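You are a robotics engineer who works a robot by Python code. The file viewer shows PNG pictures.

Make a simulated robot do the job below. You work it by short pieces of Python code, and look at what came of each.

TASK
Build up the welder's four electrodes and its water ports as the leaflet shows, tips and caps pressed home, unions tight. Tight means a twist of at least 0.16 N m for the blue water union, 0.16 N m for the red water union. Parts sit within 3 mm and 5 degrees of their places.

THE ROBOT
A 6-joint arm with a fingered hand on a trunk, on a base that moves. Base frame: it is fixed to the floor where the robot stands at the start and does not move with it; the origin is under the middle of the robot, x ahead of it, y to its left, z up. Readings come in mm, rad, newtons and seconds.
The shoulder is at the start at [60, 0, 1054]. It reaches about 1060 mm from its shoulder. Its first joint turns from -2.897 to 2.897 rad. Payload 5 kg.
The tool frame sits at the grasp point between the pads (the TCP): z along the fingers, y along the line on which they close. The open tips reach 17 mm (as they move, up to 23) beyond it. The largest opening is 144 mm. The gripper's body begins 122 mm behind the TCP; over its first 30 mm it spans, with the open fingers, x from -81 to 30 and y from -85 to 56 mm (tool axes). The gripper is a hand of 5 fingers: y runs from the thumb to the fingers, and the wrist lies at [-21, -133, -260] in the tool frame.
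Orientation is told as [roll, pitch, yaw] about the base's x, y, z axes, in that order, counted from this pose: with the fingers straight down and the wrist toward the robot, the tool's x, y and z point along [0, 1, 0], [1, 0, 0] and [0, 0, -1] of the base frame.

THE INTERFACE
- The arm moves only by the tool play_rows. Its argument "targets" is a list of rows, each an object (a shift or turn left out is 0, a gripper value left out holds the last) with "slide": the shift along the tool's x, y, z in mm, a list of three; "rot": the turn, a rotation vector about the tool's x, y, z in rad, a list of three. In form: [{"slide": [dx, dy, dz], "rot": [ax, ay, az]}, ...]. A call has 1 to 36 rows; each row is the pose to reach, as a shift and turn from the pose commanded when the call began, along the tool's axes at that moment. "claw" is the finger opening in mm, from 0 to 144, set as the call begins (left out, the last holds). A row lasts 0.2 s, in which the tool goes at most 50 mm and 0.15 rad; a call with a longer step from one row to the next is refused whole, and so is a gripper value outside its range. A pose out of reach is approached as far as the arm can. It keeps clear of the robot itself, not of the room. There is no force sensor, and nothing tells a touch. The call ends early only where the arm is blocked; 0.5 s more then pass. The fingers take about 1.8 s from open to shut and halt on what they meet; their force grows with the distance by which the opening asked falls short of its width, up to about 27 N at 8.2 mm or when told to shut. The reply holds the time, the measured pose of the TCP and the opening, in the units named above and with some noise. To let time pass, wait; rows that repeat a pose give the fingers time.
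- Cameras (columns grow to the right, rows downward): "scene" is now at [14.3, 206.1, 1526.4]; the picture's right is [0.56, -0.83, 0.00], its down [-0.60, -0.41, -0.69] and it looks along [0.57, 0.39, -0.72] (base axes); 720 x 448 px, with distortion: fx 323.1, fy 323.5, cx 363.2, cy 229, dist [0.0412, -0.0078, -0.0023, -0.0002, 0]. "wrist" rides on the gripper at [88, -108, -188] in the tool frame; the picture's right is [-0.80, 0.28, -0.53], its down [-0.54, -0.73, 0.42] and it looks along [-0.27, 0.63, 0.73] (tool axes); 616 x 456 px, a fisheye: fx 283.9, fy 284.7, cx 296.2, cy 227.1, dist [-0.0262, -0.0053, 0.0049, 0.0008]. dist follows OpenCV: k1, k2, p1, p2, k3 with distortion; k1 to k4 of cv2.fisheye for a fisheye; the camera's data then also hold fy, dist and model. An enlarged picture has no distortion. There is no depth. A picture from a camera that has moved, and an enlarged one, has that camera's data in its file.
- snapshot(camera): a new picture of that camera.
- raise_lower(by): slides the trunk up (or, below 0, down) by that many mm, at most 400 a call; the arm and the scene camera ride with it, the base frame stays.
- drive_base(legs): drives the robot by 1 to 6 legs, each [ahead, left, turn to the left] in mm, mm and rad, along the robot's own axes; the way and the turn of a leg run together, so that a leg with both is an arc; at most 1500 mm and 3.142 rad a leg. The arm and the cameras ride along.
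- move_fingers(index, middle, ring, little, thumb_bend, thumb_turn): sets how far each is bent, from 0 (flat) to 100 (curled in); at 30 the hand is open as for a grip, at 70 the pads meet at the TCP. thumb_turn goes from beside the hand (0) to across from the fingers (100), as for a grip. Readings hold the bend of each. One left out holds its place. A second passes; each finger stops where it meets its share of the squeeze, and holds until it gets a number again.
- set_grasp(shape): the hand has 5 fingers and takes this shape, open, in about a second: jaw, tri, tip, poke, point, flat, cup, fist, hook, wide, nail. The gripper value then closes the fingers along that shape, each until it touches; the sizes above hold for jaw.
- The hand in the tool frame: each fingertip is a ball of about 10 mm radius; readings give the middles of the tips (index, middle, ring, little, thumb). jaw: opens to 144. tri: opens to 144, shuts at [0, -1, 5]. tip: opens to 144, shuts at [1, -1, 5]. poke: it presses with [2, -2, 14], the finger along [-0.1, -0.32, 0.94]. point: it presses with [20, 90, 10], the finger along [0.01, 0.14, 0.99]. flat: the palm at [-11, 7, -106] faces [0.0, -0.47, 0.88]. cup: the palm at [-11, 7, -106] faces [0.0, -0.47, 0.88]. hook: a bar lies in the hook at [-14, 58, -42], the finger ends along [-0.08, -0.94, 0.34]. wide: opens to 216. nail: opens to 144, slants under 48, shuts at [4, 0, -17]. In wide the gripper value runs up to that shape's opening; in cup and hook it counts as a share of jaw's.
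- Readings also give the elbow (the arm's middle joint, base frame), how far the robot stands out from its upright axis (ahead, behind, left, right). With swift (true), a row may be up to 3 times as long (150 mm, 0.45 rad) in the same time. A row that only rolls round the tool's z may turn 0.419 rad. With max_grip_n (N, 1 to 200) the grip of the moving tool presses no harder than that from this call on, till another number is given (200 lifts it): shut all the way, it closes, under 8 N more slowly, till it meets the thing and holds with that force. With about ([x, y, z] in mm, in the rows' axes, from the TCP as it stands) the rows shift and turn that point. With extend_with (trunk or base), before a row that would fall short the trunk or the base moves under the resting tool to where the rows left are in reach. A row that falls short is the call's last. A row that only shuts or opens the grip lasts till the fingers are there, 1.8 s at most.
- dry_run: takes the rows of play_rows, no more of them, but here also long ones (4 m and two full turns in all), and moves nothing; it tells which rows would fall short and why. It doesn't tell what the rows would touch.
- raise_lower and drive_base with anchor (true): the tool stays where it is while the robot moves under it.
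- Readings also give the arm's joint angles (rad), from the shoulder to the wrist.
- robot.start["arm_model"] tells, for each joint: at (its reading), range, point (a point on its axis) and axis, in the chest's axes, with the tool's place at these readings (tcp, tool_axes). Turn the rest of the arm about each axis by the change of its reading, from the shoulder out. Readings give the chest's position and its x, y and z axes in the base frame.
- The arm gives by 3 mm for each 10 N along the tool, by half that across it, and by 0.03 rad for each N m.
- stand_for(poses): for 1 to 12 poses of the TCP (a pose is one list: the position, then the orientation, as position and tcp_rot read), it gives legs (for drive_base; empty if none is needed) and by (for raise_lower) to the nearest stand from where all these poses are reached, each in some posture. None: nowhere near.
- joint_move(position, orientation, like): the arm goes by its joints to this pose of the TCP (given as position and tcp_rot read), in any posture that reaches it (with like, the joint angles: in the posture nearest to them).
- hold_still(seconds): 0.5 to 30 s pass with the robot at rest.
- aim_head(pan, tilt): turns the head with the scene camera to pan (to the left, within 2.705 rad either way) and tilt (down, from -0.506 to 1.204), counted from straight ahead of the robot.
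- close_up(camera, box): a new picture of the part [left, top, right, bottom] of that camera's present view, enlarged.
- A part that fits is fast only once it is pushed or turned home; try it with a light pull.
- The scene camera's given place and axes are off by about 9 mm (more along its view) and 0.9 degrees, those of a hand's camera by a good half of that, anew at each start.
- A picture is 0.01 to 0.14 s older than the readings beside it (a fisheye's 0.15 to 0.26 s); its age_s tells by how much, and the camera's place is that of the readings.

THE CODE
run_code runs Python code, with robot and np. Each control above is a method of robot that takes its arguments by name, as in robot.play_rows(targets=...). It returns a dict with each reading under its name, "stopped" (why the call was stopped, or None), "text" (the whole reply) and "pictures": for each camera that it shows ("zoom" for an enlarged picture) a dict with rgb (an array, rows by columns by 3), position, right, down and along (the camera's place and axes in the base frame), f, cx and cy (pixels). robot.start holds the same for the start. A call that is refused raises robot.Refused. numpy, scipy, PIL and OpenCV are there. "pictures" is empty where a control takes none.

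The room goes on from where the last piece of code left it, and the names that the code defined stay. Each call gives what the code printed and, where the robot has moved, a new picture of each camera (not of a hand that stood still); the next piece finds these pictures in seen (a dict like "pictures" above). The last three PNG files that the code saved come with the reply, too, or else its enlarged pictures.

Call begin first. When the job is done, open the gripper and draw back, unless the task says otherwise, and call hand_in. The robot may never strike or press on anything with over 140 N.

Request:
begin()

```text
The code runs in /workdir/runs/start0.
t: 0.0
position: [512.7, -107.0, 1156.9]
tcp_rot: [-0.002, -0.001, 0.0]
width: 143.9
shape: jaw
bend: [30.0, 30.0, 30.0, 30.0, 30.0, 97.0]
fingertips: [[10.0, 81.2, 5.3], [-16.5, 82.3, 6.1], [-38.8, 82.9, 0.0], [-61.1, 79.6, -25.2], [0.3, -83.2, 3.1]]
joint angles: [0.382, -0.3, 0.0, 1.934, -0.003, 1.075, -0.777]
elbow: [-3.8, 23.0, 1404.0]
trunk travel left (down, up): [-463.0, 127.0]
robot x, y, heading: [-2.4, -2.6, 0.002]
stands out: [621.0, 319.0, 319.0, 319.0]
chest position: [-0.1, 0.4, 1053.8]
chest axes: [[1.0, 0.0, -0.0003], [0.0, 1.0, -0.0002], [0.0003, 0.0002, 1.0]]
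head pan, tilt: [0.597, 0.808]
at 0 s; pictures: scene, wrist
```

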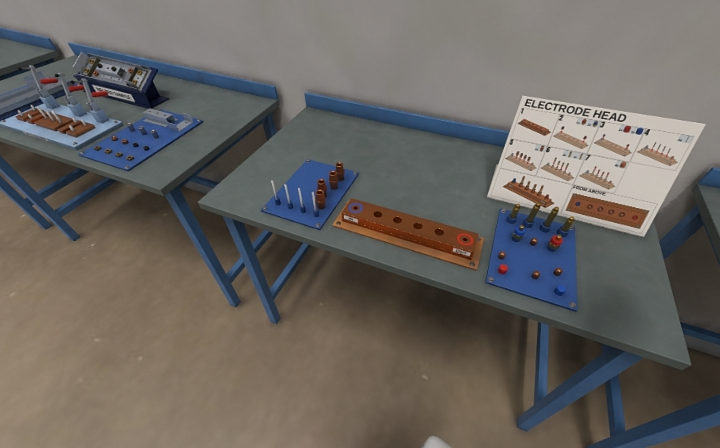

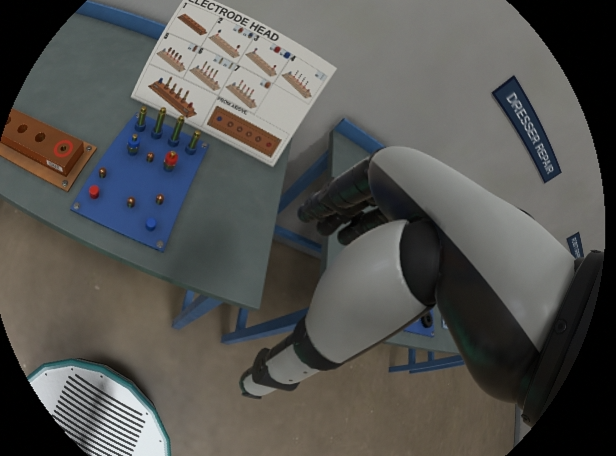

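```python
import numpy as np, cv2
from PIL import Image
print(robot.start.keys())
print(robot.start['arm_model'])
for k,v in robot.start['pictures'].items():
    print(k,{a:b for a,b in v.items() if a!='rgb'})
r=robot.close_up(camera='scene',box=[480,85,710,245])
Image.fromarray(r['pictures']['zoom']['rgb']).save('a.png')
print(r['text'], r['pictures']['zoom']['rgb'].shape)
r=robot.close_up(camera='scene',box=[470,190,610,320])
Image.fromarray(r['pictures']['zoom']['rgb']).save('b.png')
r=robot.close_up(camera='scene',box=[250,145,490,285])
Image.fromarray(r['pictures']['zoom']['rgb']).save('c.png')
```

```text
dict_keys(['stopped', 'text', 't', 'position', 'tcp_rot', 'width', 'shape', 'bend', 'fingertips', 'joint angles', 'elbow', 'trunk travel left (down, up)', 'robot x, y, heading', 'stands out', 'chest position', 'chest axes', 'head pan, tilt', 'pictures', 'arm_model'])
{'at': [0.38275, -0.3002, 0.0, 1.93313, -0.00332, 1.07495, -0.77754], 'range': [[-2.86234, 2.86234], [-1.46608, 2.05949], [0.0, 0.0], [0.03491, 2.56563], [-2.86234, 2.86234], [-2.86234, 2.86234], [-3.00197, 3.00197]], 'point': [[59.7, -0.2, -171.4], [59.6, -0.2, 0.3], [30.5, 11.5, 101.6], [-2.8, 24.8, 349.7], [121.0, -25.0, 380.7], [379.3, -129.0, 363.4], [421.5, -129.0, 307.5]], 'axis': [[0.0003, 0.0002, -1.0], [0.3734, 0.9277, 0.0003], [0.0, 0.0, 0.0], [0.3734, 0.9277, 0.0003], [0.9259, -0.3727, -0.0619], [0.7863, 0.617, -0.0335], [0.6021, 0.0, -0.7984]], 'slides': [False, False, False, False, False, False, False], 'tcp': [512.7, -107.7, 103.3], 'tool_axes': [[0.0002, 1.0, 0.0002], [1.0, -0.0002, 0.0003], [0.0003, 0.0002, -1.0]]}
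scene {'position': array([  14.3,  206.1, 1526.4]), 'right': array([ 0.5615, -0.8275,  0.    ]), 'down': array([-0.5981, -0.4058, -0.6911]), 'along': array([ 0.5719,  0.3881, -0.7228]), 'f': 323.1, 'cx': 363.2, 'cy': 229.0, 'fy': 323.5, 'dist': array([ 0.0412, -0.0078, -0.0023, -0.0002,  0.    ]), 'model': 'radial', 'age_s': 0.031}
wrist {'position': array([ 405.1,  -19.8, 1347.2]), 'right': array([ 0.2848, -0.7957,  0.5347]), 'down': array([-0.7257, -0.5433, -0.422 ]), 'along': array([ 0.6263, -0.2678, -0.7321]), 'f': 283.9, 'cx': 296.2, 'cy': 227.1, 'fy': 284.7, 'dist': array([-0.0262, -0.0053,  0.0049,  0.0008]), 'model': 'fisheye', 'age_s': 0.166}
2.85 times; it has an f, cx and cy of its own (450, 720, 3)
at 0 s; pictures: a.png, b.png, c.png
```

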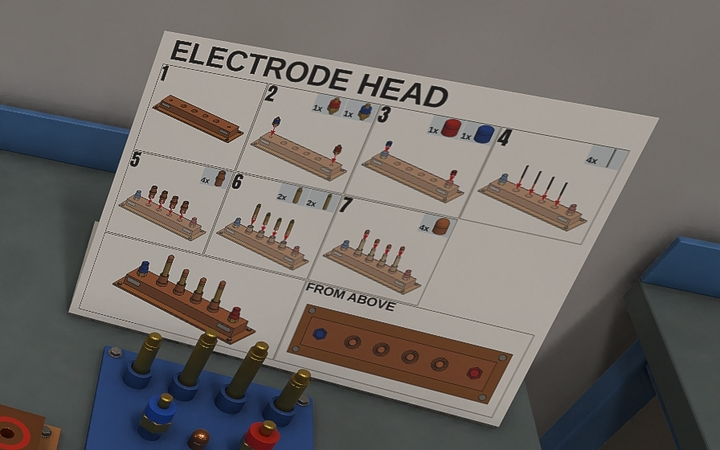

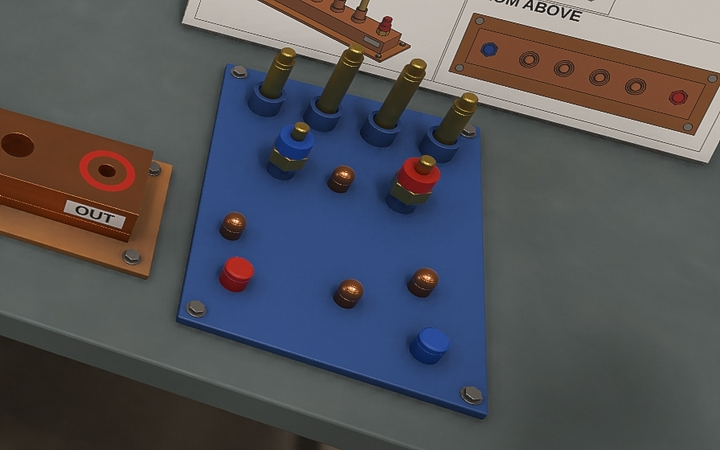

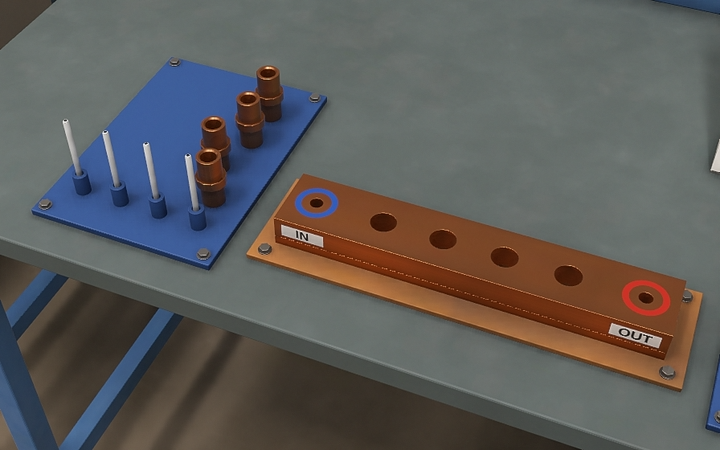

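```python
def zoom(box,cam='scene',name=None):
    r=robot.close_up(camera=cam,box=[float(x) for x in box])
    p=r['pictures']['zoom']
    if name: Image.fromarray(p['rgb']).save(name)
    return p
zoom([505,105,615,175],name='a.png')
zoom([590,115,700,185],name='b.png')
p=zoom([495,140,615,215],name='c.png')
print({a:b for a,b in p.items() if a!='rgb'})
```

```text
{'position': array([  14.3,  206.1, 1526.4]), 'right': array([ 0.5615, -0.8275,  0.    ]), 'down': array([-0.5981, -0.4058, -0.6911]), 'along': array([ 0.5719,  0.3881, -0.7228]), 'f': 1951.3, 'cx': -778.4, 'cy': 530.1, 'age_s': 0.031}
at 0 s; pictures: a.png, b.png, c.png
```

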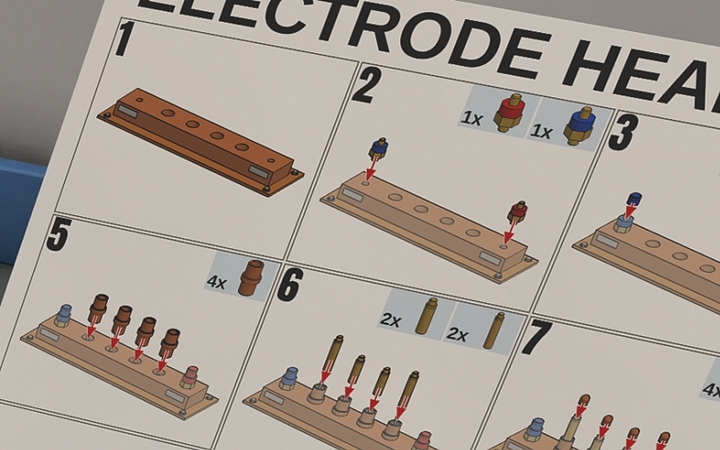

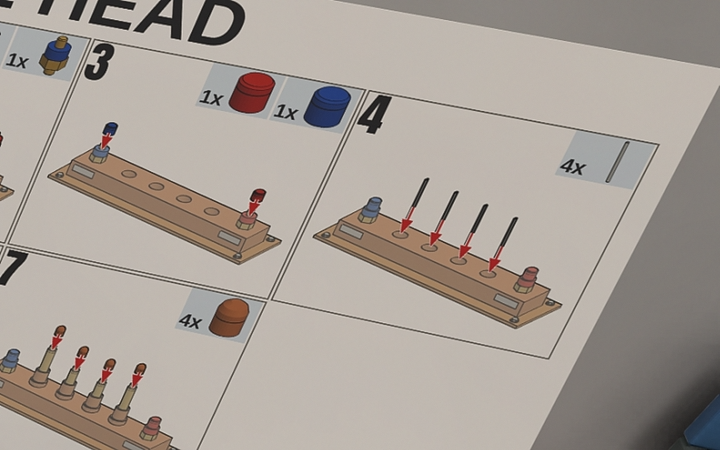

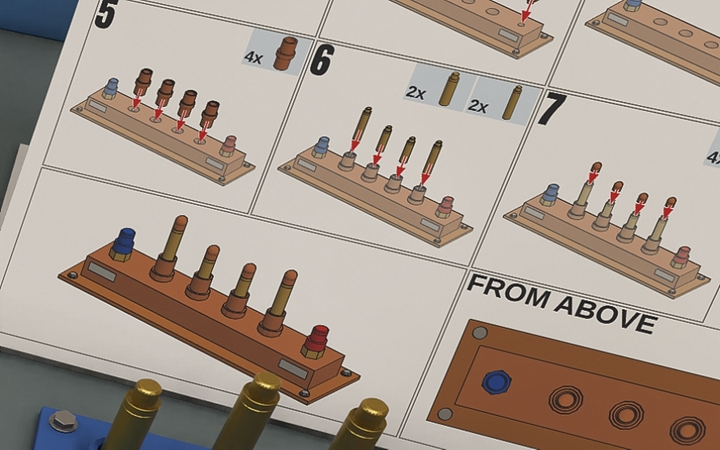

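```python
import time
from scipy.spatial.transform import Rotation as Rot
np.set_printoptions(precision=2,suppress=True,linewidth=160)
def ray(p,u,v):
    m=p.get('model')
    fx=p['f']; fy=p.get('fy',fx)
    K=np.array([[fx,0,p['cx']],[0,fy,p['cy']],[0,0,1.]])
    pt=np.array([[[u,v]]],float)
    if m=='fisheye': x,y=cv2.fisheye.undistortPoints(pt,K,np.array(p['dist'],float))[0,0]
    elif m=='radial': x,y=cv2.undistortPoints(pt,K,np.array(p['dist'],float))[0,0]
    else: x,y=(u-p['cx'])/fx,(v-p['cy'])/fy
    d=x*np.array(p['right'])+y*np.array(p['down'])+np.array(p['along'])
    return np.array(p['position'],float),d/np.linalg.norm(d)
def proj(p,P):
    P=np.atleast_2d(np.array(P,float))
    R=np.array([p['right'],p['down'],p['along']],float)
    c=np.linalg.solve(R.T,(P-np.array(p['position'])).T).T
    fx=p['f']; fy=p.get('fy',fx)
    K=np.array([[fx,0,p['cx']],[0,fy,p['cy']],[0,0,1.]])
    m=p.get('model')
    if m=='fisheye': o=cv2.fisheye.projectPoints(c[None],np.zeros(3),np.zeros(3),K,np.array(p['dist'],float))[0][0]
    elif m=='radial': o=cv2.projectPoints(c,np.zeros(3),np.zeros(3),K,np.array(p['dist'],float))[0][:,0]
    else: o=np.c_[c[:,0]/c[:,2]*fx+p['cx'],c[:,1]/c[:,2]*fy+p['cy']]
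    return o
def tri(rays):
    A=np.zeros((3,3));b=np.zeros(3)
    for o,d in rays:
        M=np.eye(3)-np.outer(d,d);A+=M;b+=M@o
    X=np.linalg.solve(A,b)
    return X,[float(np.linalg.norm(np.cross(X-o,d))) for o,d in rays]
def onz(p,u,v,z):
    o,d=ray(p,u,v); return o+d*(z-o[2])/d[2]
S=robot.start['pictures']['scene'];W=robot.start['pictures']['wrist']
for n,a,b in [('redring',(465,239),(63,148)),('redcap',(503,268),(94,190)),('bluecap',(560,290),(151,223)),('bolt',(574,305),(161,245)),('bolt2',(491,279),(77,206))]:
    print(n,tri([ray(S,*a),ray(W,*b)]))
zoom([500,165,572,212],name='a.png')
zoom([563,180,655,238],name='b.png')
```

```text
redring (array([620.54, 302.14, 907.57]), [0.3462094514762127, 0.3462094514763103])
redcap (array([603.45, 193.49, 886.43]), [0.4210175773415296, 0.42101757734142753])
bluecap (array([621.06,  66.4 , 879.4 ]), [1.151508253362428, 1.151508253362433])
bolt (array([600.62,  30.22, 873.36]), [0.42663560619029484, 0.4266356061904693])
bolt2 (array([564.13, 205.61, 874.19]), [1.1347485382248035, 1.1347485382248954])
at 0 s; pictures: a.png, b.png
```

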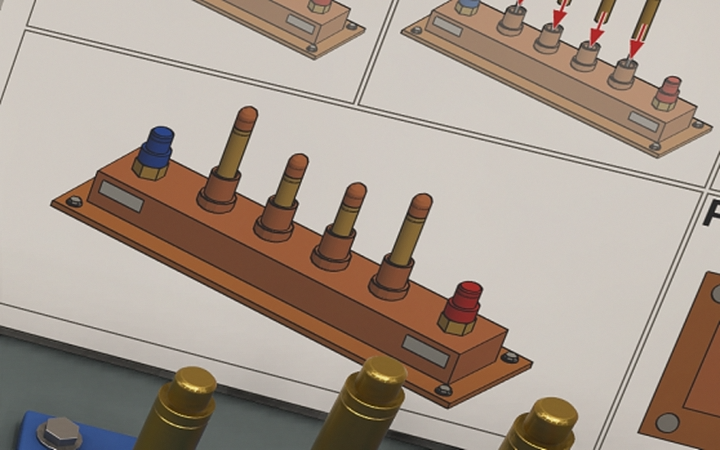

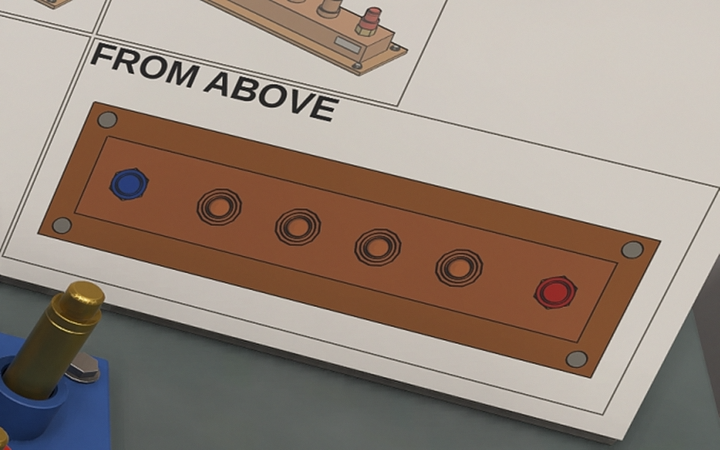

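```python
for n,a,z in [('tabNL',(199,203),865),('tabNR',(689,364),865),('tabFL',(305,108),865),('blue ring',(355.5,207),907),('h1',(377.5,213.5),907),('h2',(397.5,219.5),907),('h3',(418,225.5),907),('h4',(439.5,231.5),907),('red',(465,239),907),
 ('trayL NL',(261,210),870),('trayL NR',(320,229),870),('trayL FL',(307,160),870),('trayL FR',(358,172),870),('trayR FL',(500,208),870),('trayR FR',(576,227),870),('leafBL',(487,196),865),('leafBR',(645,237),865),
 ('nb tab NR',(162,190),865)]:
    print(n,onz(S,*a,z))
print(robot.start['text'])
```

```text
tabNL [ 347.65 1033.69  865.  ]
tabNR [ 592.18 -178.72  865.  ]
tabFL [ 996.6  1178.48  865.  ]
blue ring [563.44 605.13 907.  ]
h1 [575.93 539.21 907.  ]
h2 [586.51 481.36 907.  ]
h3 [597.4  424.52 907.  ]
h4 [609.3  367.63 907.  ]
red [621.52 302.43 907.  ]
trayL NL [427.76 852.62 870.  ]
trayL NR [465.5  658.91 870.  ]
trayL FL [699.72 909.73 870.  ]
trayL FR [743.48 722.1  870.  ]
trayR FL [832.91 270.18 870.  ]
trayR FR [871.35  72.44 870.  ]
leafBL [871.26 321.61 865.  ]
leafBR [937.93 -85.38 865.  ]
nb tab NR [ 321.75 1178.74  865.  ]
t: 0.0
position: [512.7, -107.0, 1156.9]
tcp_rot: [-0.002, -0.001, 0.0]
width: 143.9
shape: jaw
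bend: [30.0, 30.0, 30.0, 30.0, 30.0, 97.0]
fingertips: [[10.0, 81.2, 5.3], [-16.5, 82.3, 6.1], [-38.8, 82.9, 0.0], [-61.1, 79.6, -25.2], [0.3, -83.2, 3.1]]
joint angles: [0.382, -0.3, 0.0, 1.934, -0.003, 1.075, -0.777]
elbow: [-3.8, 23.0, 1404.0]
trunk travel left (down, up): [-463.0, 127.0]
robot x, y, heading: [-2.4, -2.6, 0.002]
stands out: [621.0, 319.0, 319.0, 319.0]
chest position: [-0.1, 0.4, 1053.8]
chest axes: [[1.0, 0.0, -0.0003], [0.0, 1.0, -0.0002], [0.0003, 0.0002, 1.0]]
head pan, tilt: [0.597, 0.808]
at 0 s; pictures: none, as the robot has not moved
```

```python
r=robot.drive_base(legs=[[0,0,0.198],[120,300,0]])
print(r['text'])
for s in ['tri','tip','nail']:
    r=robot.set_grasp(shape=s)
    print(s,r['bend'],r['fingertips'])
    for c in [60,30,15,0]:
        r=robot.play_rows(targets=[{}],claw=c,max_grip_n=20)
        print('  ',c,r['width'],r['bend'],r['fingertips'],r['t'])
r=robot.aim_head(pan=-0.2,tilt=0.8)
print(r['text'])
```

```text
t: 3.1
position: [581.6, 306.4, 1157.3]
tcp_rot: [0.0, 0.001, 0.193]
width: 143.9
shape: jaw
bend: [30.0, 30.0, 30.0, 30.0, 30.0, 97.0]
fingertips: [[10.0, 81.2, 5.3], [-16.5, 82.3, 6.1], [-38.8, 82.9, 0.0], [-61.1, 79.6, -25.2], [0.3, -83.2, 3.1]]
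joint angles: [0.382, -0.3, 0.0, 1.934, -0.005, 1.075, -0.777]
elbow: [52.6, 336.2, 1400.8]
trunk travel left (down, up): [-463.0, 127.0]
robot x, y, heading: [57.7, 311.9, 0.194]
stands out: [621.0, 319.0, 319.0, 319.0]
chest position: [57.6, 312.4, 1054.3]
chest axes: [[0.9813, 0.1923, -0.0004], [-0.1923, 0.9813, -0.0003], [0.0003, 0.0003, 1.0]]
head pan, tilt: [0.597, 0.808]
tri [31.0, 30.0, 92.0, 93.0, 31.0, 97.0] [[12.3, 80.9, 4.6], [-13.2, 82.0, 5.2], [-36.1, -11.0, -71.7], [-51.7, -12.4, -81.3], [0.3, -83.2, 3.1]]
   60 60.2 [53.0, 54.0, 95.0, 96.0, 53.0, 100.0] [[12.7, 39.5, 6.3], [-12.0, 39.9, 5.8], [-35.7, -10.0, -79.3], [-50.9, -11.0, -87.8], [0.0, -42.7, 4.4]] 5.9
   30 30.1 [61.0, 62.0, 95.0, 96.0, 61.0, 100.0] [[11.7, 24.9, 5.9], [-12.2, 25.9, 5.6], [-35.7, -10.0, -79.3], [-50.9, -11.0, -87.8], [-0.6, -25.8, 3.5]] 7.1
   15 15.6 [69.0, 69.0, 96.0, 97.0, 65.0, 100.0] [[12.3, 12.5, 5.2], [-12.7, 13.6, 3.9], [-35.1, -10.2, -80.5], [-51.5, -11.2, -90.2], [0.6, -12.6, 2.2]] 8.2
   0 0.0 [70.0, 71.0, 96.0, 97.0, 70.0, 100.0] [[13.1, 6.4, 5.4], [-11.9, 5.6, 4.4], [-35.0, -10.4, -79.5], [-51.0, -11.2, -88.8], [-0.3, -7.1, 3.1]] 9.3
tip [32.0, 92.0, 95.0, 97.0, 33.0, 98.0] [[0.7, 77.6, 6.3], [-12.0, -6.1, -64.7], [-34.6, -9.9, -79.5], [-51.0, -11.2, -88.8], [0.7, -73.1, 4.5]]
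   60 59.3 [53.0, 93.0, 95.0, 96.0, 53.0, 100.0] [[1.9, 39.0, 5.9], [-11.6, -5.4, -66.1], [-35.4, -10.0, -77.7], [-51.1, -12.6, -88.0], [0.6, -41.9, 4.1]] 11.9
   30 28.6 [61.0, 93.0, 95.0, 96.0, 62.0, 100.0] [[1.4, 25.3, 6.0], [-11.9, -6.3, -67.3], [-36.6, -9.3, -78.4], [-51.1, -12.6, -88.0], [0.2, -25.2, 4.5]] 13.5
   15 14.6 [65.0, 93.0, 95.0, 96.0, 66.0, 100.0] [[1.3, 17.3, 7.1], [-11.5, -5.0, -66.6], [-34.9, -10.1, -78.6], [-51.1, -12.6, -88.0], [-0.3, -18.8, 3.9]] 14.4
   0 0.0 [68.0, 94.0, 96.0, 97.0, 70.0, 100.0] [[2.1, 6.1, 5.6], [-11.3, -6.1, -69.0], [-35.3, -10.6, -80.2], [-52.2, -10.9, -89.9], [-1.1, -10.5, 3.4]] 15.5
nail [31.0, 93.0, 95.0, 97.0, 33.0, 98.0] [[-0.1, 78.3, 5.3], [-12.7, -4.0, -66.8], [-34.9, -9.8, -78.9], [-50.8, -11.2, -89.1], [-0.3, -76.7, 4.1]]
   60 61.9 [58.0, 93.0, 95.0, 96.0, 48.0, 100.0] [[-0.4, 39.5, -5.0], [-12.7, -4.0, -66.8], [-34.9, -9.8, -78.9], [-50.4, -11.3, -88.1], [1.7, -41.9, -2.7]] 18.5
   30 27.3 [72.0, 94.0, 96.0, 97.0, 48.0, 100.0] [[3.9, 21.3, -17.0], [-11.9, -4.2, -68.6], [-34.7, -10.1, -81.2], [-50.7, -11.6, -89.0], [3.5, -24.4, -18.7]] 20.0
   15 14.1 [73.0, 93.0, 95.0, 96.0, 52.0, 100.0] [[4.0, 17.2, -15.1], [-11.9, -5.5, -67.0], [-35.1, -9.7, -79.1], [-51.8, -12.0, -87.8], [2.5, -19.2, -16.3]] 21.2
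   0 0.0 [76.0, 95.0, 96.0, 98.0, 58.0, 100.0] [[8.3, 6.0, -15.6], [-11.7, -5.8, -71.0], [-35.7, -9.4, -82.3], [-51.2, -11.1, -90.7], [4.5, -9.1, -19.1]] 22.5
t: 24.1
position: [581.6, 306.4, 1157.3]
tcp_rot: [0.0, 0.001, 0.193]
width: 0.0
shape: nail
bend: [76.0, 100.0, 100.0, 100.0, 58.0, 100.0]
fingertips: [[7.3, 6.6, -16.0], [-12.2, -2.7, -83.1], [-35.2, -5.4, -93.6], [-52.6, -7.8, -99.7], [3.4, -7.9, -18.8]]
joint angles: [0.382, -0.3, 0.0, 1.934, -0.003, 1.075, -0.777]
elbow: [50.9, 337.0, 1403.1]
trunk travel left (down, up): [-463.0, 127.0]
robot x, y, heading: [57.7, 312.0, 0.194]
stands out: [582.0, 319.0, 319.0, 319.0]
chest position: [57.6, 312.3, 1054.3]
chest axes: [[0.9813, 0.1923, -0.0003], [-0.1923, 0.9813, -0.0002], [0.0003, 0.0002, 1.0]]
head pan, tilt: [-0.202, 0.798]
at 24 s; pictures: scene, wrist
```

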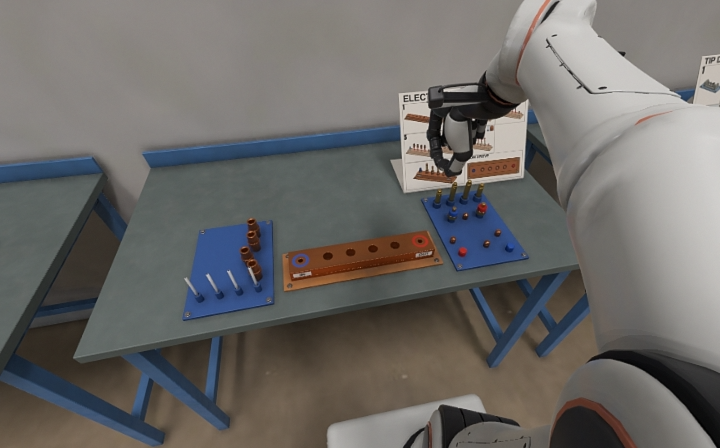

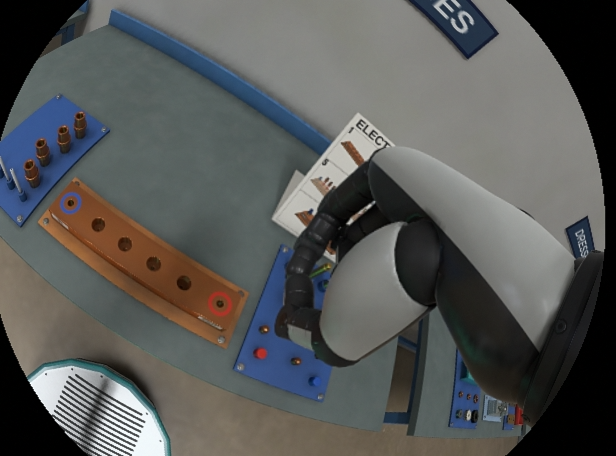

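```python
R0=np.array([[0,1,0],[1,0,0],[0,0,-1.]]).T
def Rof(rpy): return Rot.from_euler('xyz',rpy).as_matrix()@R0
def rpyof(R): return Rot.from_matrix(R@R0.T).as_euler('xyz')
LAST={}
def upd(r):
    LAST.clear(); LAST.update({k:v for k,v in r.items() if k not in('pictures',)})
    return r
def st(r=None):
    r=r or LAST
    return f"t{r['t']} pos {r['position']} rot {r['tcp_rot']} w {r['width']} stop {r['stopped']}"
for i in range(5):
    r=upd(robot.hold_still(seconds=0.5)); print(st(r), r['robot x, y, heading'], r['joint angles'])
r=robot.snapshot(camera='wrist'); print(r.keys(), r['text'])
print({a:b for a,b in r['pictures']['wrist'].items() if a!='rgb'})
r=robot.set_grasp(shape='tip')
r=robot.play_rows(targets=[{}],claw=25)
print(r['text']); print(r['pictures'].keys())
p=zoom([230,220,370,350],'wrist','a.png')
print({a:b for a,b in p.items() if a!='rgb'},p['rgb'].shape)
p=zoom([400,70,540,190],'scene','b.png')
```

```text
t24.6 pos [581.6, 306.4, 1157.3] rot [0.0, 0.001, 0.193] w 0.0 stop None [57.7, 312.0, 0.194] [0.382, -0.3, 0.0, 1.934, -0.003, 1.075, -0.777]
t25.1 pos [581.6, 306.4, 1157.3] rot [0.0, 0.001, 0.193] w 0.0 stop None [57.7, 312.0, 0.194] [0.382, -0.3, 0.0, 1.934, -0.003, 1.075, -0.777]
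t25.6 pos [581.6, 306.4, 1157.3] rot [0.0, 0.001, 0.193] w 0.0 stop None [57.7, 312.0, 0.194] [0.382, -0.3, 0.0, 1.934, -0.003, 1.075, -0.777]
t26.1 pos [581.6, 306.4, 1157.3] rot [0.0, 0.001, 0.193] w 0.0 stop None [57.7, 312.0, 0.194] [0.382, -0.3, 0.0, 1.934, -0.003, 1.075, -0.777]
t26.6 pos [581.6, 306.4, 1157.3] rot [0.0, 0.001, 0.193] w 0.0 stop None [57.7, 312.0, 0.194] [0.382, -0.3, 0.0, 1.934, -0.003, 1.075, -0.777]
dict_keys(['stopped', 'text', 'taken', 'pictures']) taken
{'position': array([ 458.8,  369.3, 1346.1]), 'right': array([ 0.43, -0.73,  0.53]), 'down': array([-0.61, -0.67, -0.42]), 'along': array([ 0.67, -0.14, -0.73]), 'f': 283.9, 'cx': 296.2, 'cy': 227.1, 'fy': 284.7, 'dist': array([-0.03, -0.01,  0.  ,  0.  ]), 'model': 'fisheye', 'age_s': 0.187}
t: 30.1
position: [581.6, 306.4, 1157.3]
tcp_rot: [0.0, 0.001, 0.193]
width: 25.4
shape: tip
bend: [64.0, 93.0, 95.0, 96.0, 63.0, 100.0]
fingertips: [[1.8, 21.3, 4.8], [-12.9, -5.7, -67.7], [-35.2, -9.8, -79.0], [-51.3, -11.5, -88.1], [-0.2, -24.1, 3.9]]
joint angles: [0.382, -0.3, 0.0, 1.934, -0.003, 1.075, -0.777]
elbow: [50.9, 337.0, 1403.1]
joints allow a turn about the tool's z of: [2.443, -1.571]
trunk travel left (down, up): [-463.0, 127.0]
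robot x, y, heading: [57.7, 312.0, 0.194]
stands out: [574.0, 319.0, 319.0, 319.0]
chest position: [57.6, 312.3, 1054.3]
chest axes: [[0.9813, 0.1923, -0.0003], [-0.1923, 0.9813, -0.0002], [0.0003, 0.0002, 1.0]]
head pan, tilt: [-0.202, 0.798]
dict_keys([])
{'position': array([ 458.8,  369.3, 1346.1]), 'right': array([ 0.43, -0.73,  0.53]), 'down': array([-0.61, -0.67, -0.42]), 'along': array([ 0.67, -0.14, -0.73]), 'f': 1135.1, 'cx': 290.2, 'cy': 51.9, 'age_s': 0.188} (616, 616, 3)
at 30 s; pictures: scene, wrist, a.png, b.png
```

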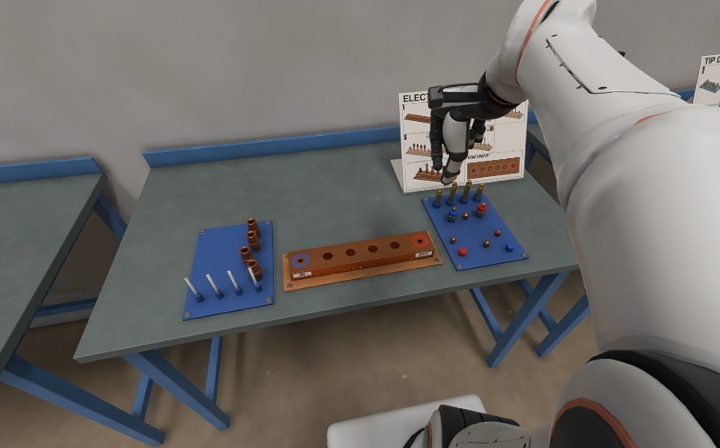

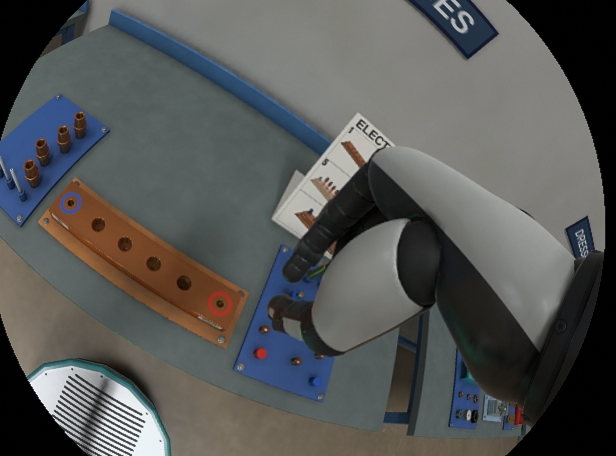

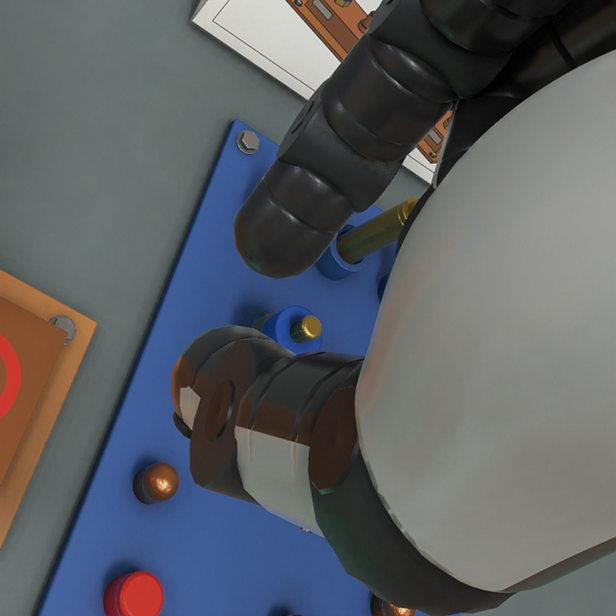

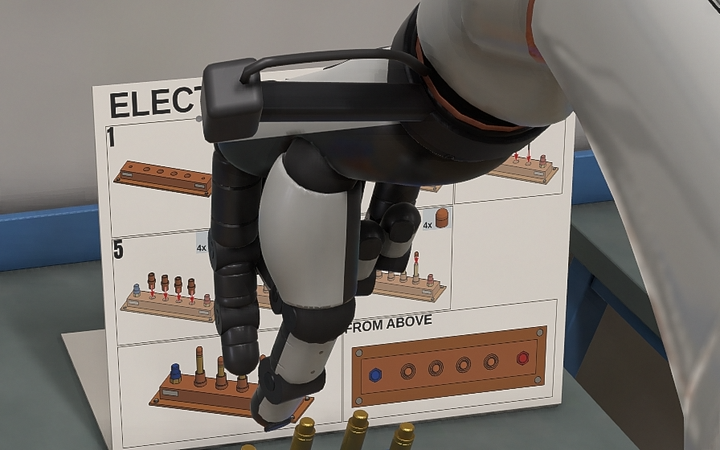

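```python
H=0.194
CMD={'p':np.array([581.6,306.4,1157.3]),'R':Rof([0,0,H])}
def rows_to(p,R,step=30,astep=0.12,minrows=1,ease=True):
    p0,Ra=CMD['p'],CMD['R']
    d=Ra.T@(np.array(p,float)-p0); rv=Rot.from_matrix(Ra.T@R).as_rotvec()
    n=int(max(minrows,np.ceil(np.linalg.norm(d)/step),np.ceil(np.linalg.norm(rv)/astep)))
    return [{'slide':[float(x) for x in d*(i/n)],'rot':[float(x) for x in rv*(i/n)]} for i in range(1,n+1)]
def go(p=None,R=None,step=30,astep=0.12,minrows=1,quiet=False,**kw):
    p=CMD['p'].copy() if p is None else np.array(p,float)
    R=CMD['R'].copy() if R is None else R
    while True:
        rows=rows_to(p,R,step,astep,minrows)
        part=rows[:36]
        r=upd(robot.play_rows(targets=part,**kw))
        l=part[-1]
        if r['stopped']:
            print('STOPPED',r['text'])
            CMD['p']=np.array(r['position']);CMD['R']=Rof(r['tcp_rot'])
            return r
        CMD['p']=CMD['p']+CMD['R']@np.array(l['slide']); CMD['R']=CMD['R']@Rot.from_rotvec(l['rot']).as_matrix()
        if len(rows)<=36: break
        kw.pop('claw',None); minrows=max(1,minrows-36)
    e=np.array(r['position'])-CMD['p']
    if not quiet: print(st(r),'err',e)
    if np.linalg.norm(e)>8: print('BIG ERR',r['text'])
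    return r
def Y(y,pitch=0,roll=0): return Rot.from_euler('z',H+y).as_matrix()@Rof([roll,pitch,0])
def snap(cam='wrist'): return robot.snapshot(camera=cam)['pictures'][cam]
def camR(p): return np.array([p['right'],p['down'],p['along']]).T
def check():
    p=snap()
    Rm=Rof(LAST['tcp_rot'])
    print('   cam in meas tool',Rm.T@(p['position']-LAST['position']),' in cmd tool',CMD['R'].T@(p['position']-CMD['p']), 'rot cmd',Rot.from_matrix(CMD['R'].T@camR(p)).as_rotvec()*1000, 'trunk',LAST['trunk travel left (down, up)'])
    return p
go([600,400,1100],Y(0));check()
go([610,380,1060],Y(0));check()
go([610,380,1060],Y(0.5));check()
go([610,400,1060],Y(1.0));check()
go([610,400,1060],Y(1.5));check()
print(LAST['text'])
```

```text
t32.2 pos [601.3, 398.7, 1099.2] rot [0.0, 0.001, 0.193] w 24.3 stop None err [ 1.3 -1.3 -0.8]
   cam in meas tool [  88.58 -108.81 -187.99]  in cmd tool [  87.16 -107.51 -187.3 ] rot cmd [-611.03  800.03 2482.04] trunk [-463.0, 127.0]
t33.1 pos [611.5, 378.7, 1059.3] rot [0.002, 0.003, 0.193] w 24.3 stop None err [ 1.5 -1.3 -0.7]
   cam in meas tool [  87.85 -108.7  -190.6 ]  in cmd tool [  86.01 -106.82 -190.4 ] rot cmd [-608.6   798.7  2484.25] trunk [-463.0, 127.0]
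t34.5 pos [610.4, 379.4, 1059.7] rot [-0.007, -0.003, 0.695] w 24.3 stop None err [ 0.4 -0.6 -0.3]
   cam in meas tool [  87.73 -108.12 -188.94]  in cmd tool [  88.23 -108.85 -187.7 ] rot cmd [-617.4   801.74 2479.11] trunk [-463.0, 127.0]
t36.1 pos [610.8, 398.2, 1060.3] rot [0.002, 0.004, 1.193] w 24.3 stop None err [ 0.8 -1.8  0.3]
   cam in meas tool [  87.35 -108.   -188.5 ]  in cmd tool [  85.67 -108.54 -189.4 ] rot cmd [-611.31  794.04 2486.01] trunk [-463.0, 127.0]
t37.5 pos [609.4, 398.5, 1059.8] rot [0.002, 0.001, 1.691] w 24.3 stop None err [-0.6 -1.5 -0.2]
   cam in meas tool [  87.91 -107.77 -189.32]  in cmd tool [  88.63 -108.73 -189.4 ] rot cmd [-611.92  803.93 2485.05] trunk [-463.0, 127.0]
t: 37.5
position: [609.4, 398.5, 1059.8]
tcp_rot: [0.002, 0.001, 1.691]
width: 24.3
shape: tip
bend: [62.0, 93.0, 95.0, 96.0, 63.0, 100.0]
fingertips: [[-0.3, 21.9, 6.2], [-12.9, -5.7, -67.7], [-36.0, -10.0, -79.4], [-51.3, -11.5, -88.1], [-0.2, -24.1, 3.9]]
joint angles: [0.297, 0.251, 0.0, 1.576, 0.063, 1.808, -2.468]
elbow: [240.9, 311.7, 1388.1]
joints allow a turn about the tool's z of: [4.363, -0.349]
trunk travel left (down, up): [-463.0, 127.0]
robot x, y, heading: [57.7, 312.0, 0.194]
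stands out: [650.0, 319.0, 319.0, 319.0]
chest position: [56.2, 312.7, 1053.9]
chest axes: [[0.9813, 0.1923, -0.0011], [-0.1923, 0.9813, -0.0001], [0.001, 0.0003, 1.0]]
head pan, tilt: [-0.202, 0.798]
at 37 s; pictures: scene, wrist
```

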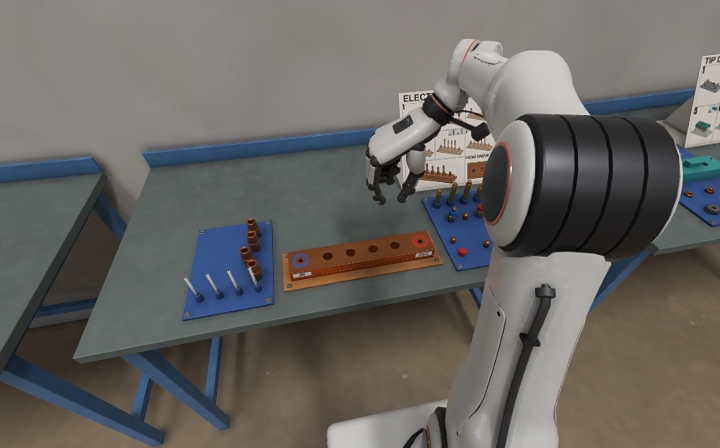

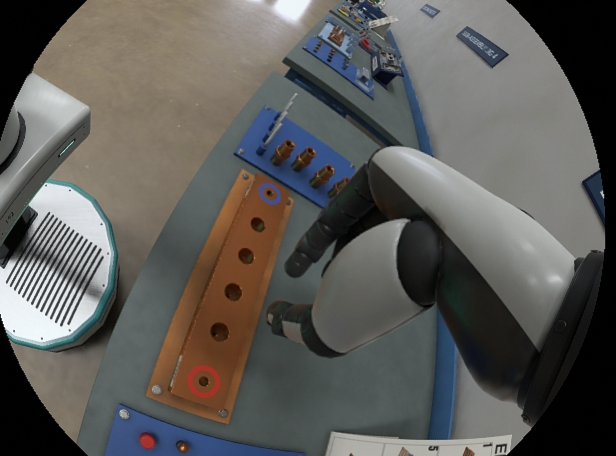

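```python
from scipy.ndimage import map_coordinates, gaussian_filter
from scipy.optimize import least_squares
SZ={'wrist':(616,456),'scene':(720,448)}
def zoomat(cam,P,half,base=None,name=None,minpx=20):
    base=base or snap(cam)
    uv=proj(base,P)[0]
    d=np.linalg.norm(np.array(P)-base['position'])
    h=max(half/d*base['f'],minpx)
    w,hh=SZ[cam]
    hx=h*(1.6 if cam=='scene' else 1)
    box=[max(0,uv[0]-hx),max(0,uv[1]-h),min(w,uv[0]+hx),min(hh,uv[1]+h)]
    z=zoom(box,cam,name); z['cam']=cam
    return z
def rectify(p,c,half,res=0.1,ang=0):
    n=int(2*half/res)
    g=(np.arange(n)-(n-1)/2)*res
    ea=np.array([np.cos(ang),np.sin(ang),0]);eu=np.array([-np.sin(ang),np.cos(ang),0])
    P=np.array(c)[None,None]-g[:,None,None]*ea-g[None,:,None]*eu
    uv=proj(p,P.reshape(-1,3)).reshape(n,n,2).astype(np.float32)
    return cv2.remap(p['rgb'],uv[...,0],uv[...,1],cv2.INTER_CUBIC)
def save(im,name): Image.fromarray(im).save(name)
def tile(ims,cols=3,size=None):
    if size: ims=[cv2.resize(i,(int(i.shape[1]*size/i.shape[0]),size),interpolation=cv2.INTER_AREA if i.shape[0]>size else cv2.INTER_CUBIC) for i in ims]
    h=max(i.shape[0] for i in ims);w=max(i.shape[1] for i in ims)
    rows=(len(ims)+cols-1)//cols
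    o=np.zeros((rows*h,min(cols,len(ims))*w,3),np.uint8)
    for k,i in enumerate(ims): o[(k//cols)*h:(k//cols)*h+i.shape[0],(k%cols)*w:(k%cols)*w+i.shape[1]]=i
    return o
F0={'blue':[563.44,605.13,907.],'h1':[575.93,539.21,907.],'h2':[586.51,481.36,907.],'h3':[597.4,424.52,907.],'h4':[609.3,367.63,907.],'red':[621.52,302.43,907.]}
ims=[];raw=[]
for cam in ['wrist','scene']:
    b=snap(cam)
    for k,P in F0.items():
        z=zoomat(cam,P,35,b); ims.append(rectify(z,P,30,0.25,H))
        if cam=='wrist': raw.append(z['rgb'])
save(tile(ims,6),'a.png'); save(tile(raw,3,450),'b.png')
```

```text
at 37 s; pictures: a.png, b.png
```

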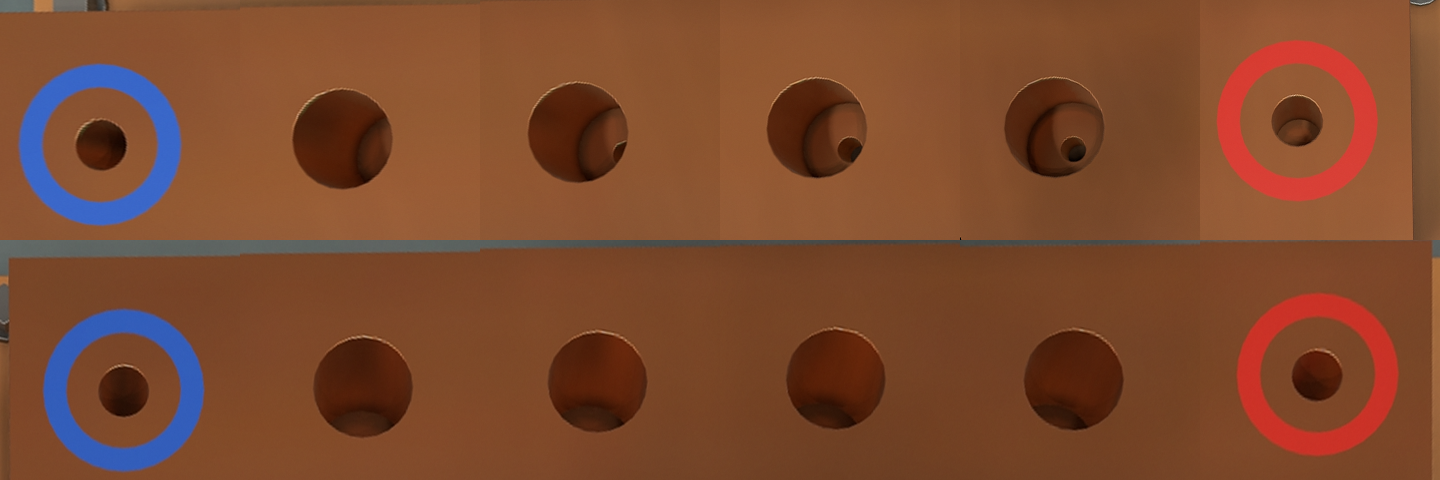

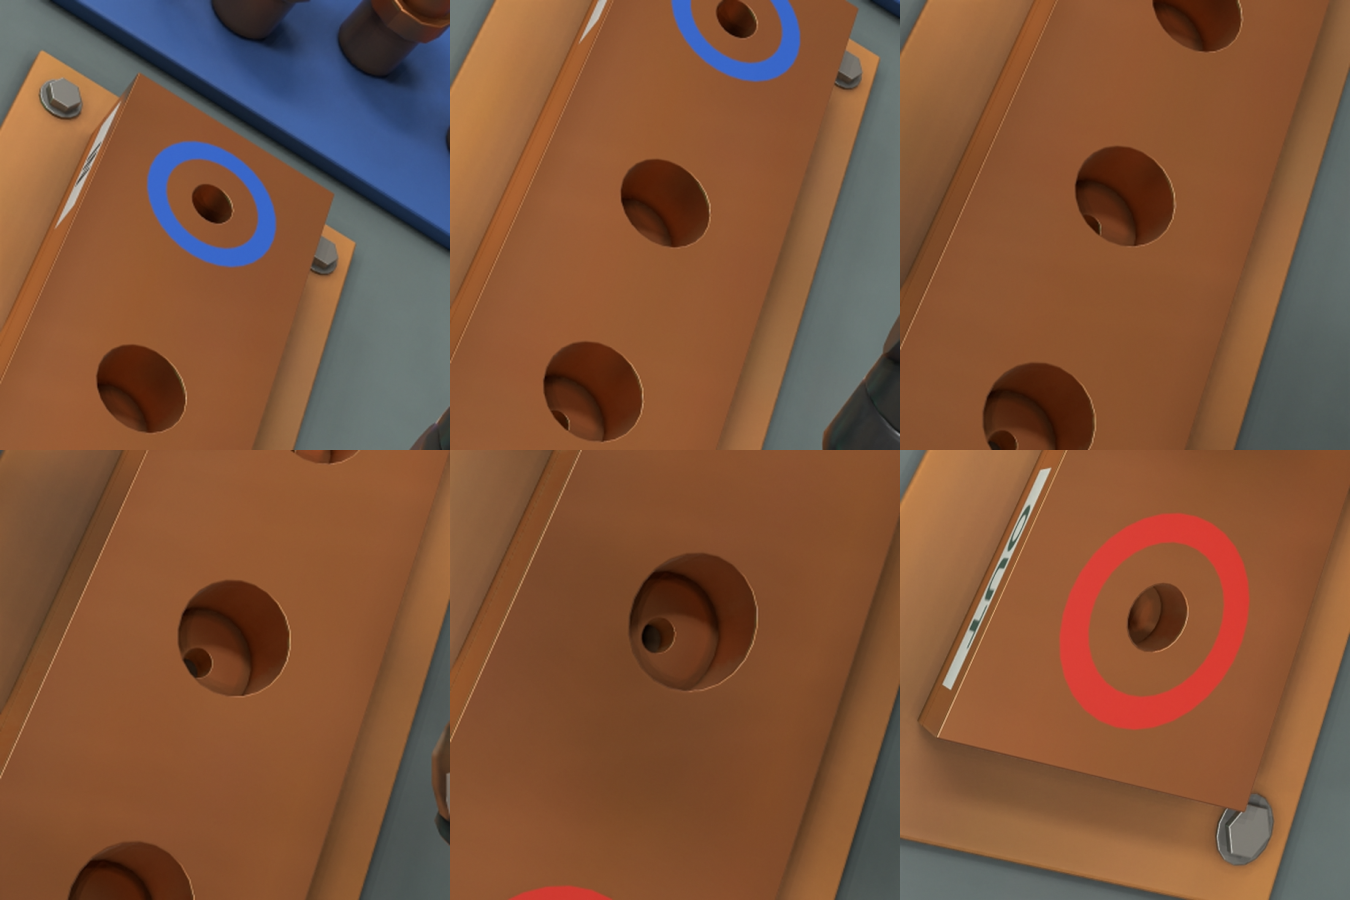

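```python
from scipy.signal import fftconvolve
def fitcircle(p,c0,r,search=9,res=0.15,ret=False,band=1.0):
    half=r+search+2
    im=rectify(p,c0,half,res,0).astype(float); n=im.shape[0]
    g=gaussian_filter(im,(1.3,1.3,0))
    gy,gx=np.gradient(g,axis=(0,1))
    Jxx=(gx*gx).sum(2);Jyy=(gy*gy).sum(2);Jxy=(gx*gy).sum(2)
    mag=np.sqrt(Jxx+Jyy); w=np.minimum(mag,5)/(mag**2+1e-6)
    R=r/res;k=int(R+5);yy,xx=np.mgrid[-k:k+1,-k:k+1];rr=np.hypot(xx,yy)+1e-9
    K=np.exp(-(rr-R)**2/(2*2.0**2))
    sc=fftconvolve((Jxx-Jyy)*w,K*(xx*xx-yy*yy)/rr**2,'same')+fftconvolve(2*Jxy*w,K*2*xx*yy/rr**2,'same')
    c=(n-1)/2;Yg,Xg=np.mgrid[:n,:n]; sc[np.hypot(Xg-c,Yg-c)>search/res]=-1e9
    cy,cx=np.unravel_index(sc.argmax(),sc.shape); q=np.array([cx,cy,R,0,0],float)
    th=np.linspace(0,2*np.pi,120,endpoint=False)
    for bd in (band,band*0.6):
        s=np.arange(-bd/res,bd/res+.01,0.2)
        rad=q[2]+q[3]*np.cos(2*th)+q[4]*np.sin(2*th)
        X=q[0]+(rad[:,None]+s)*np.cos(th)[:,None];Yy=q[1]+(rad[:,None]+s)*np.sin(th)[:,None]
        pr=np.stack([map_coordinates(g[...,i],[Yy,X],order=1) for i in range(3)],2)
        gr=np.linalg.norm(np.gradient(pr,axis=1),axis=2)*5
        j=gr.argmax(1); ok=(gr.max(1)>0.8)&(j>0)&(j<len(s)-1)
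        ex=X[np.arange(120),j][ok];ey=Yy[np.arange(120),j][ok]
        if ok.sum()<20: return None
        def f(q):
            t=np.arctan2(ey-q[1],ex-q[0]); return np.r_[np.hypot(ex-q[0],ey-q[1])-(q[2]+q[3]*np.cos(2*t)+q[4]*np.sin(2*t)),q[3]*1.0,q[4]*1.0]
        o=least_squares(f,q,loss='soft_l1',f_scale=0.5);q=o.x
    inl=(np.abs(o.fun[:-2])*res<0.25).sum()/120
    C=np.array(c0,float)+np.array([-(q[1]-c)*res,-(q[0]-c)*res,0])
    if ret:
        v=im.astype(np.uint8).copy()
        for x,y in zip(ex,ey): cv2.circle(v,(int(round(x)),int(round(y))),1,(0,255,0),-1)
        return C,q[2]*res,inl,v
    return C,q[2]*res,inl
RAD={'blue':20.2,'red':20.2,'h1':12.3,'h2':12.3,'h3':12.3,'h4':12.3}
OBS=[]
def visible(b,cam,P,m=25):
    uv=proj(b,P)[0];w,h=SZ[cam]
    d=np.array(P)-b['position'];d/=np.linalg.norm(d)
    return m<uv[0]<w-m and m<uv[1]<h-m and d@b['along']>(0.62 if cam=='wrist' else 0.5)
def collect(cams=('wrist',),F=None):
    F=F or F0
    for cam in cams:
        b=snap(cam); o={'cam':cam,'pos':np.array(b['position']),'R':camR(b),'cmd':(CMD['p'].copy(),CMD['R'].copy()),'last':dict(LAST),'f':{}}
        s=''
        for k,P in F.items():
            if not visible(b,cam,P): continue
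            z=zoomat(cam,P,RAD[k]+16,b)
            res=fitcircle(z,P,RAD[k],search=11)
            if res is None or res[2]<0.7 or abs(res[1]-RAD[k])>0.7: continue
            d=np.linalg.solve(camR(z),res[0]-z['position']); o['f'][k]=d/np.linalg.norm(d)
            s+=f" {k}{(res[0]-P)[:2].round(1)} r{res[1]:.1f}"
        OBS.append(o); print('  ',cam,s)
collect(('wrist','scene'))
for p,y,pi,ro in [([640,480,1030],1.5,0,0),([660,400,1010],1.0,0,0),([640,520,1020],0.5,0,0),([660,400,1020],0.0,0,0),([640,500,1060],-0.4,0,0)]:
    go(p,Y(y,pi,ro));collect()
```

```text
wrist  blue[-7.   3.7] r20.2 h1[-5.6  3.3] r12.4 h2[-4.3  4.8] r12.4 h3[-3.2  5.3] r12.4 h4[-3.2  5.9] r12.4 red[-1.3  5.5] r20.1
   scene  blue[-7.3 -2.4] r20.1 h1[-6.6 -2.1] r12.4 h2[-5.7 -0.5] r12.4 h3[-5.   0.1] r12.4 h4[-5.3  0.6] r12.4 red[-3.7 -0.1] r20.2
t38.8 pos [637.8, 482.2, 1028.0] rot [0.003, 0.003, 1.691] w 24.3 stop None err [-2.2  2.2 -2. ]
   wrist  blue[-3.3  6.5] r20.1 h1[-2.3  6.6] r12.4 h2[-1.2  8.3] r12.4 h3[-0.4  9.1] r12.4 h4[-0.6 10.1] r12.4
t40.2 pos [658.4, 400.8, 1008.8] rot [0.001, -0.001, 1.195] w 24.3 stop None err [-1.6  0.8 -1.2]
   wrist  blue[-4.8  5.7] r20.0 h1[-3.8  6.2] r12.3 h2[-2.7  8.1] r12.3 h3[-2.   9.1] r12.4 h4[-2.2 10. ] r12.3 red[-0.7  9.9] r20.0
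t41.7 pos [640.8, 521.0, 1019.4] rot [-0.002, 0.005, 0.696] w 24.3 stop None err [ 0.8  1.  -0.6]
   wrist 
t43.2 pos [661.1, 399.4, 1019.7] rot [0.01, 0.002, 0.194] w 24.3 stop None err [ 1.1 -0.6 -0.3]
   wrist  blue[-3.6 12.3] r19.8
t44.4 pos [641.8, 498.2, 1059.9] rot [-0.005, -0.003, -0.207] w 24.3 stop None err [ 1.8 -1.8 -0.1]
   wrist
at 44 s; pictures: scene, wrist, 112_zoom.png, 113_zoom.png, 114_zoom.png
```

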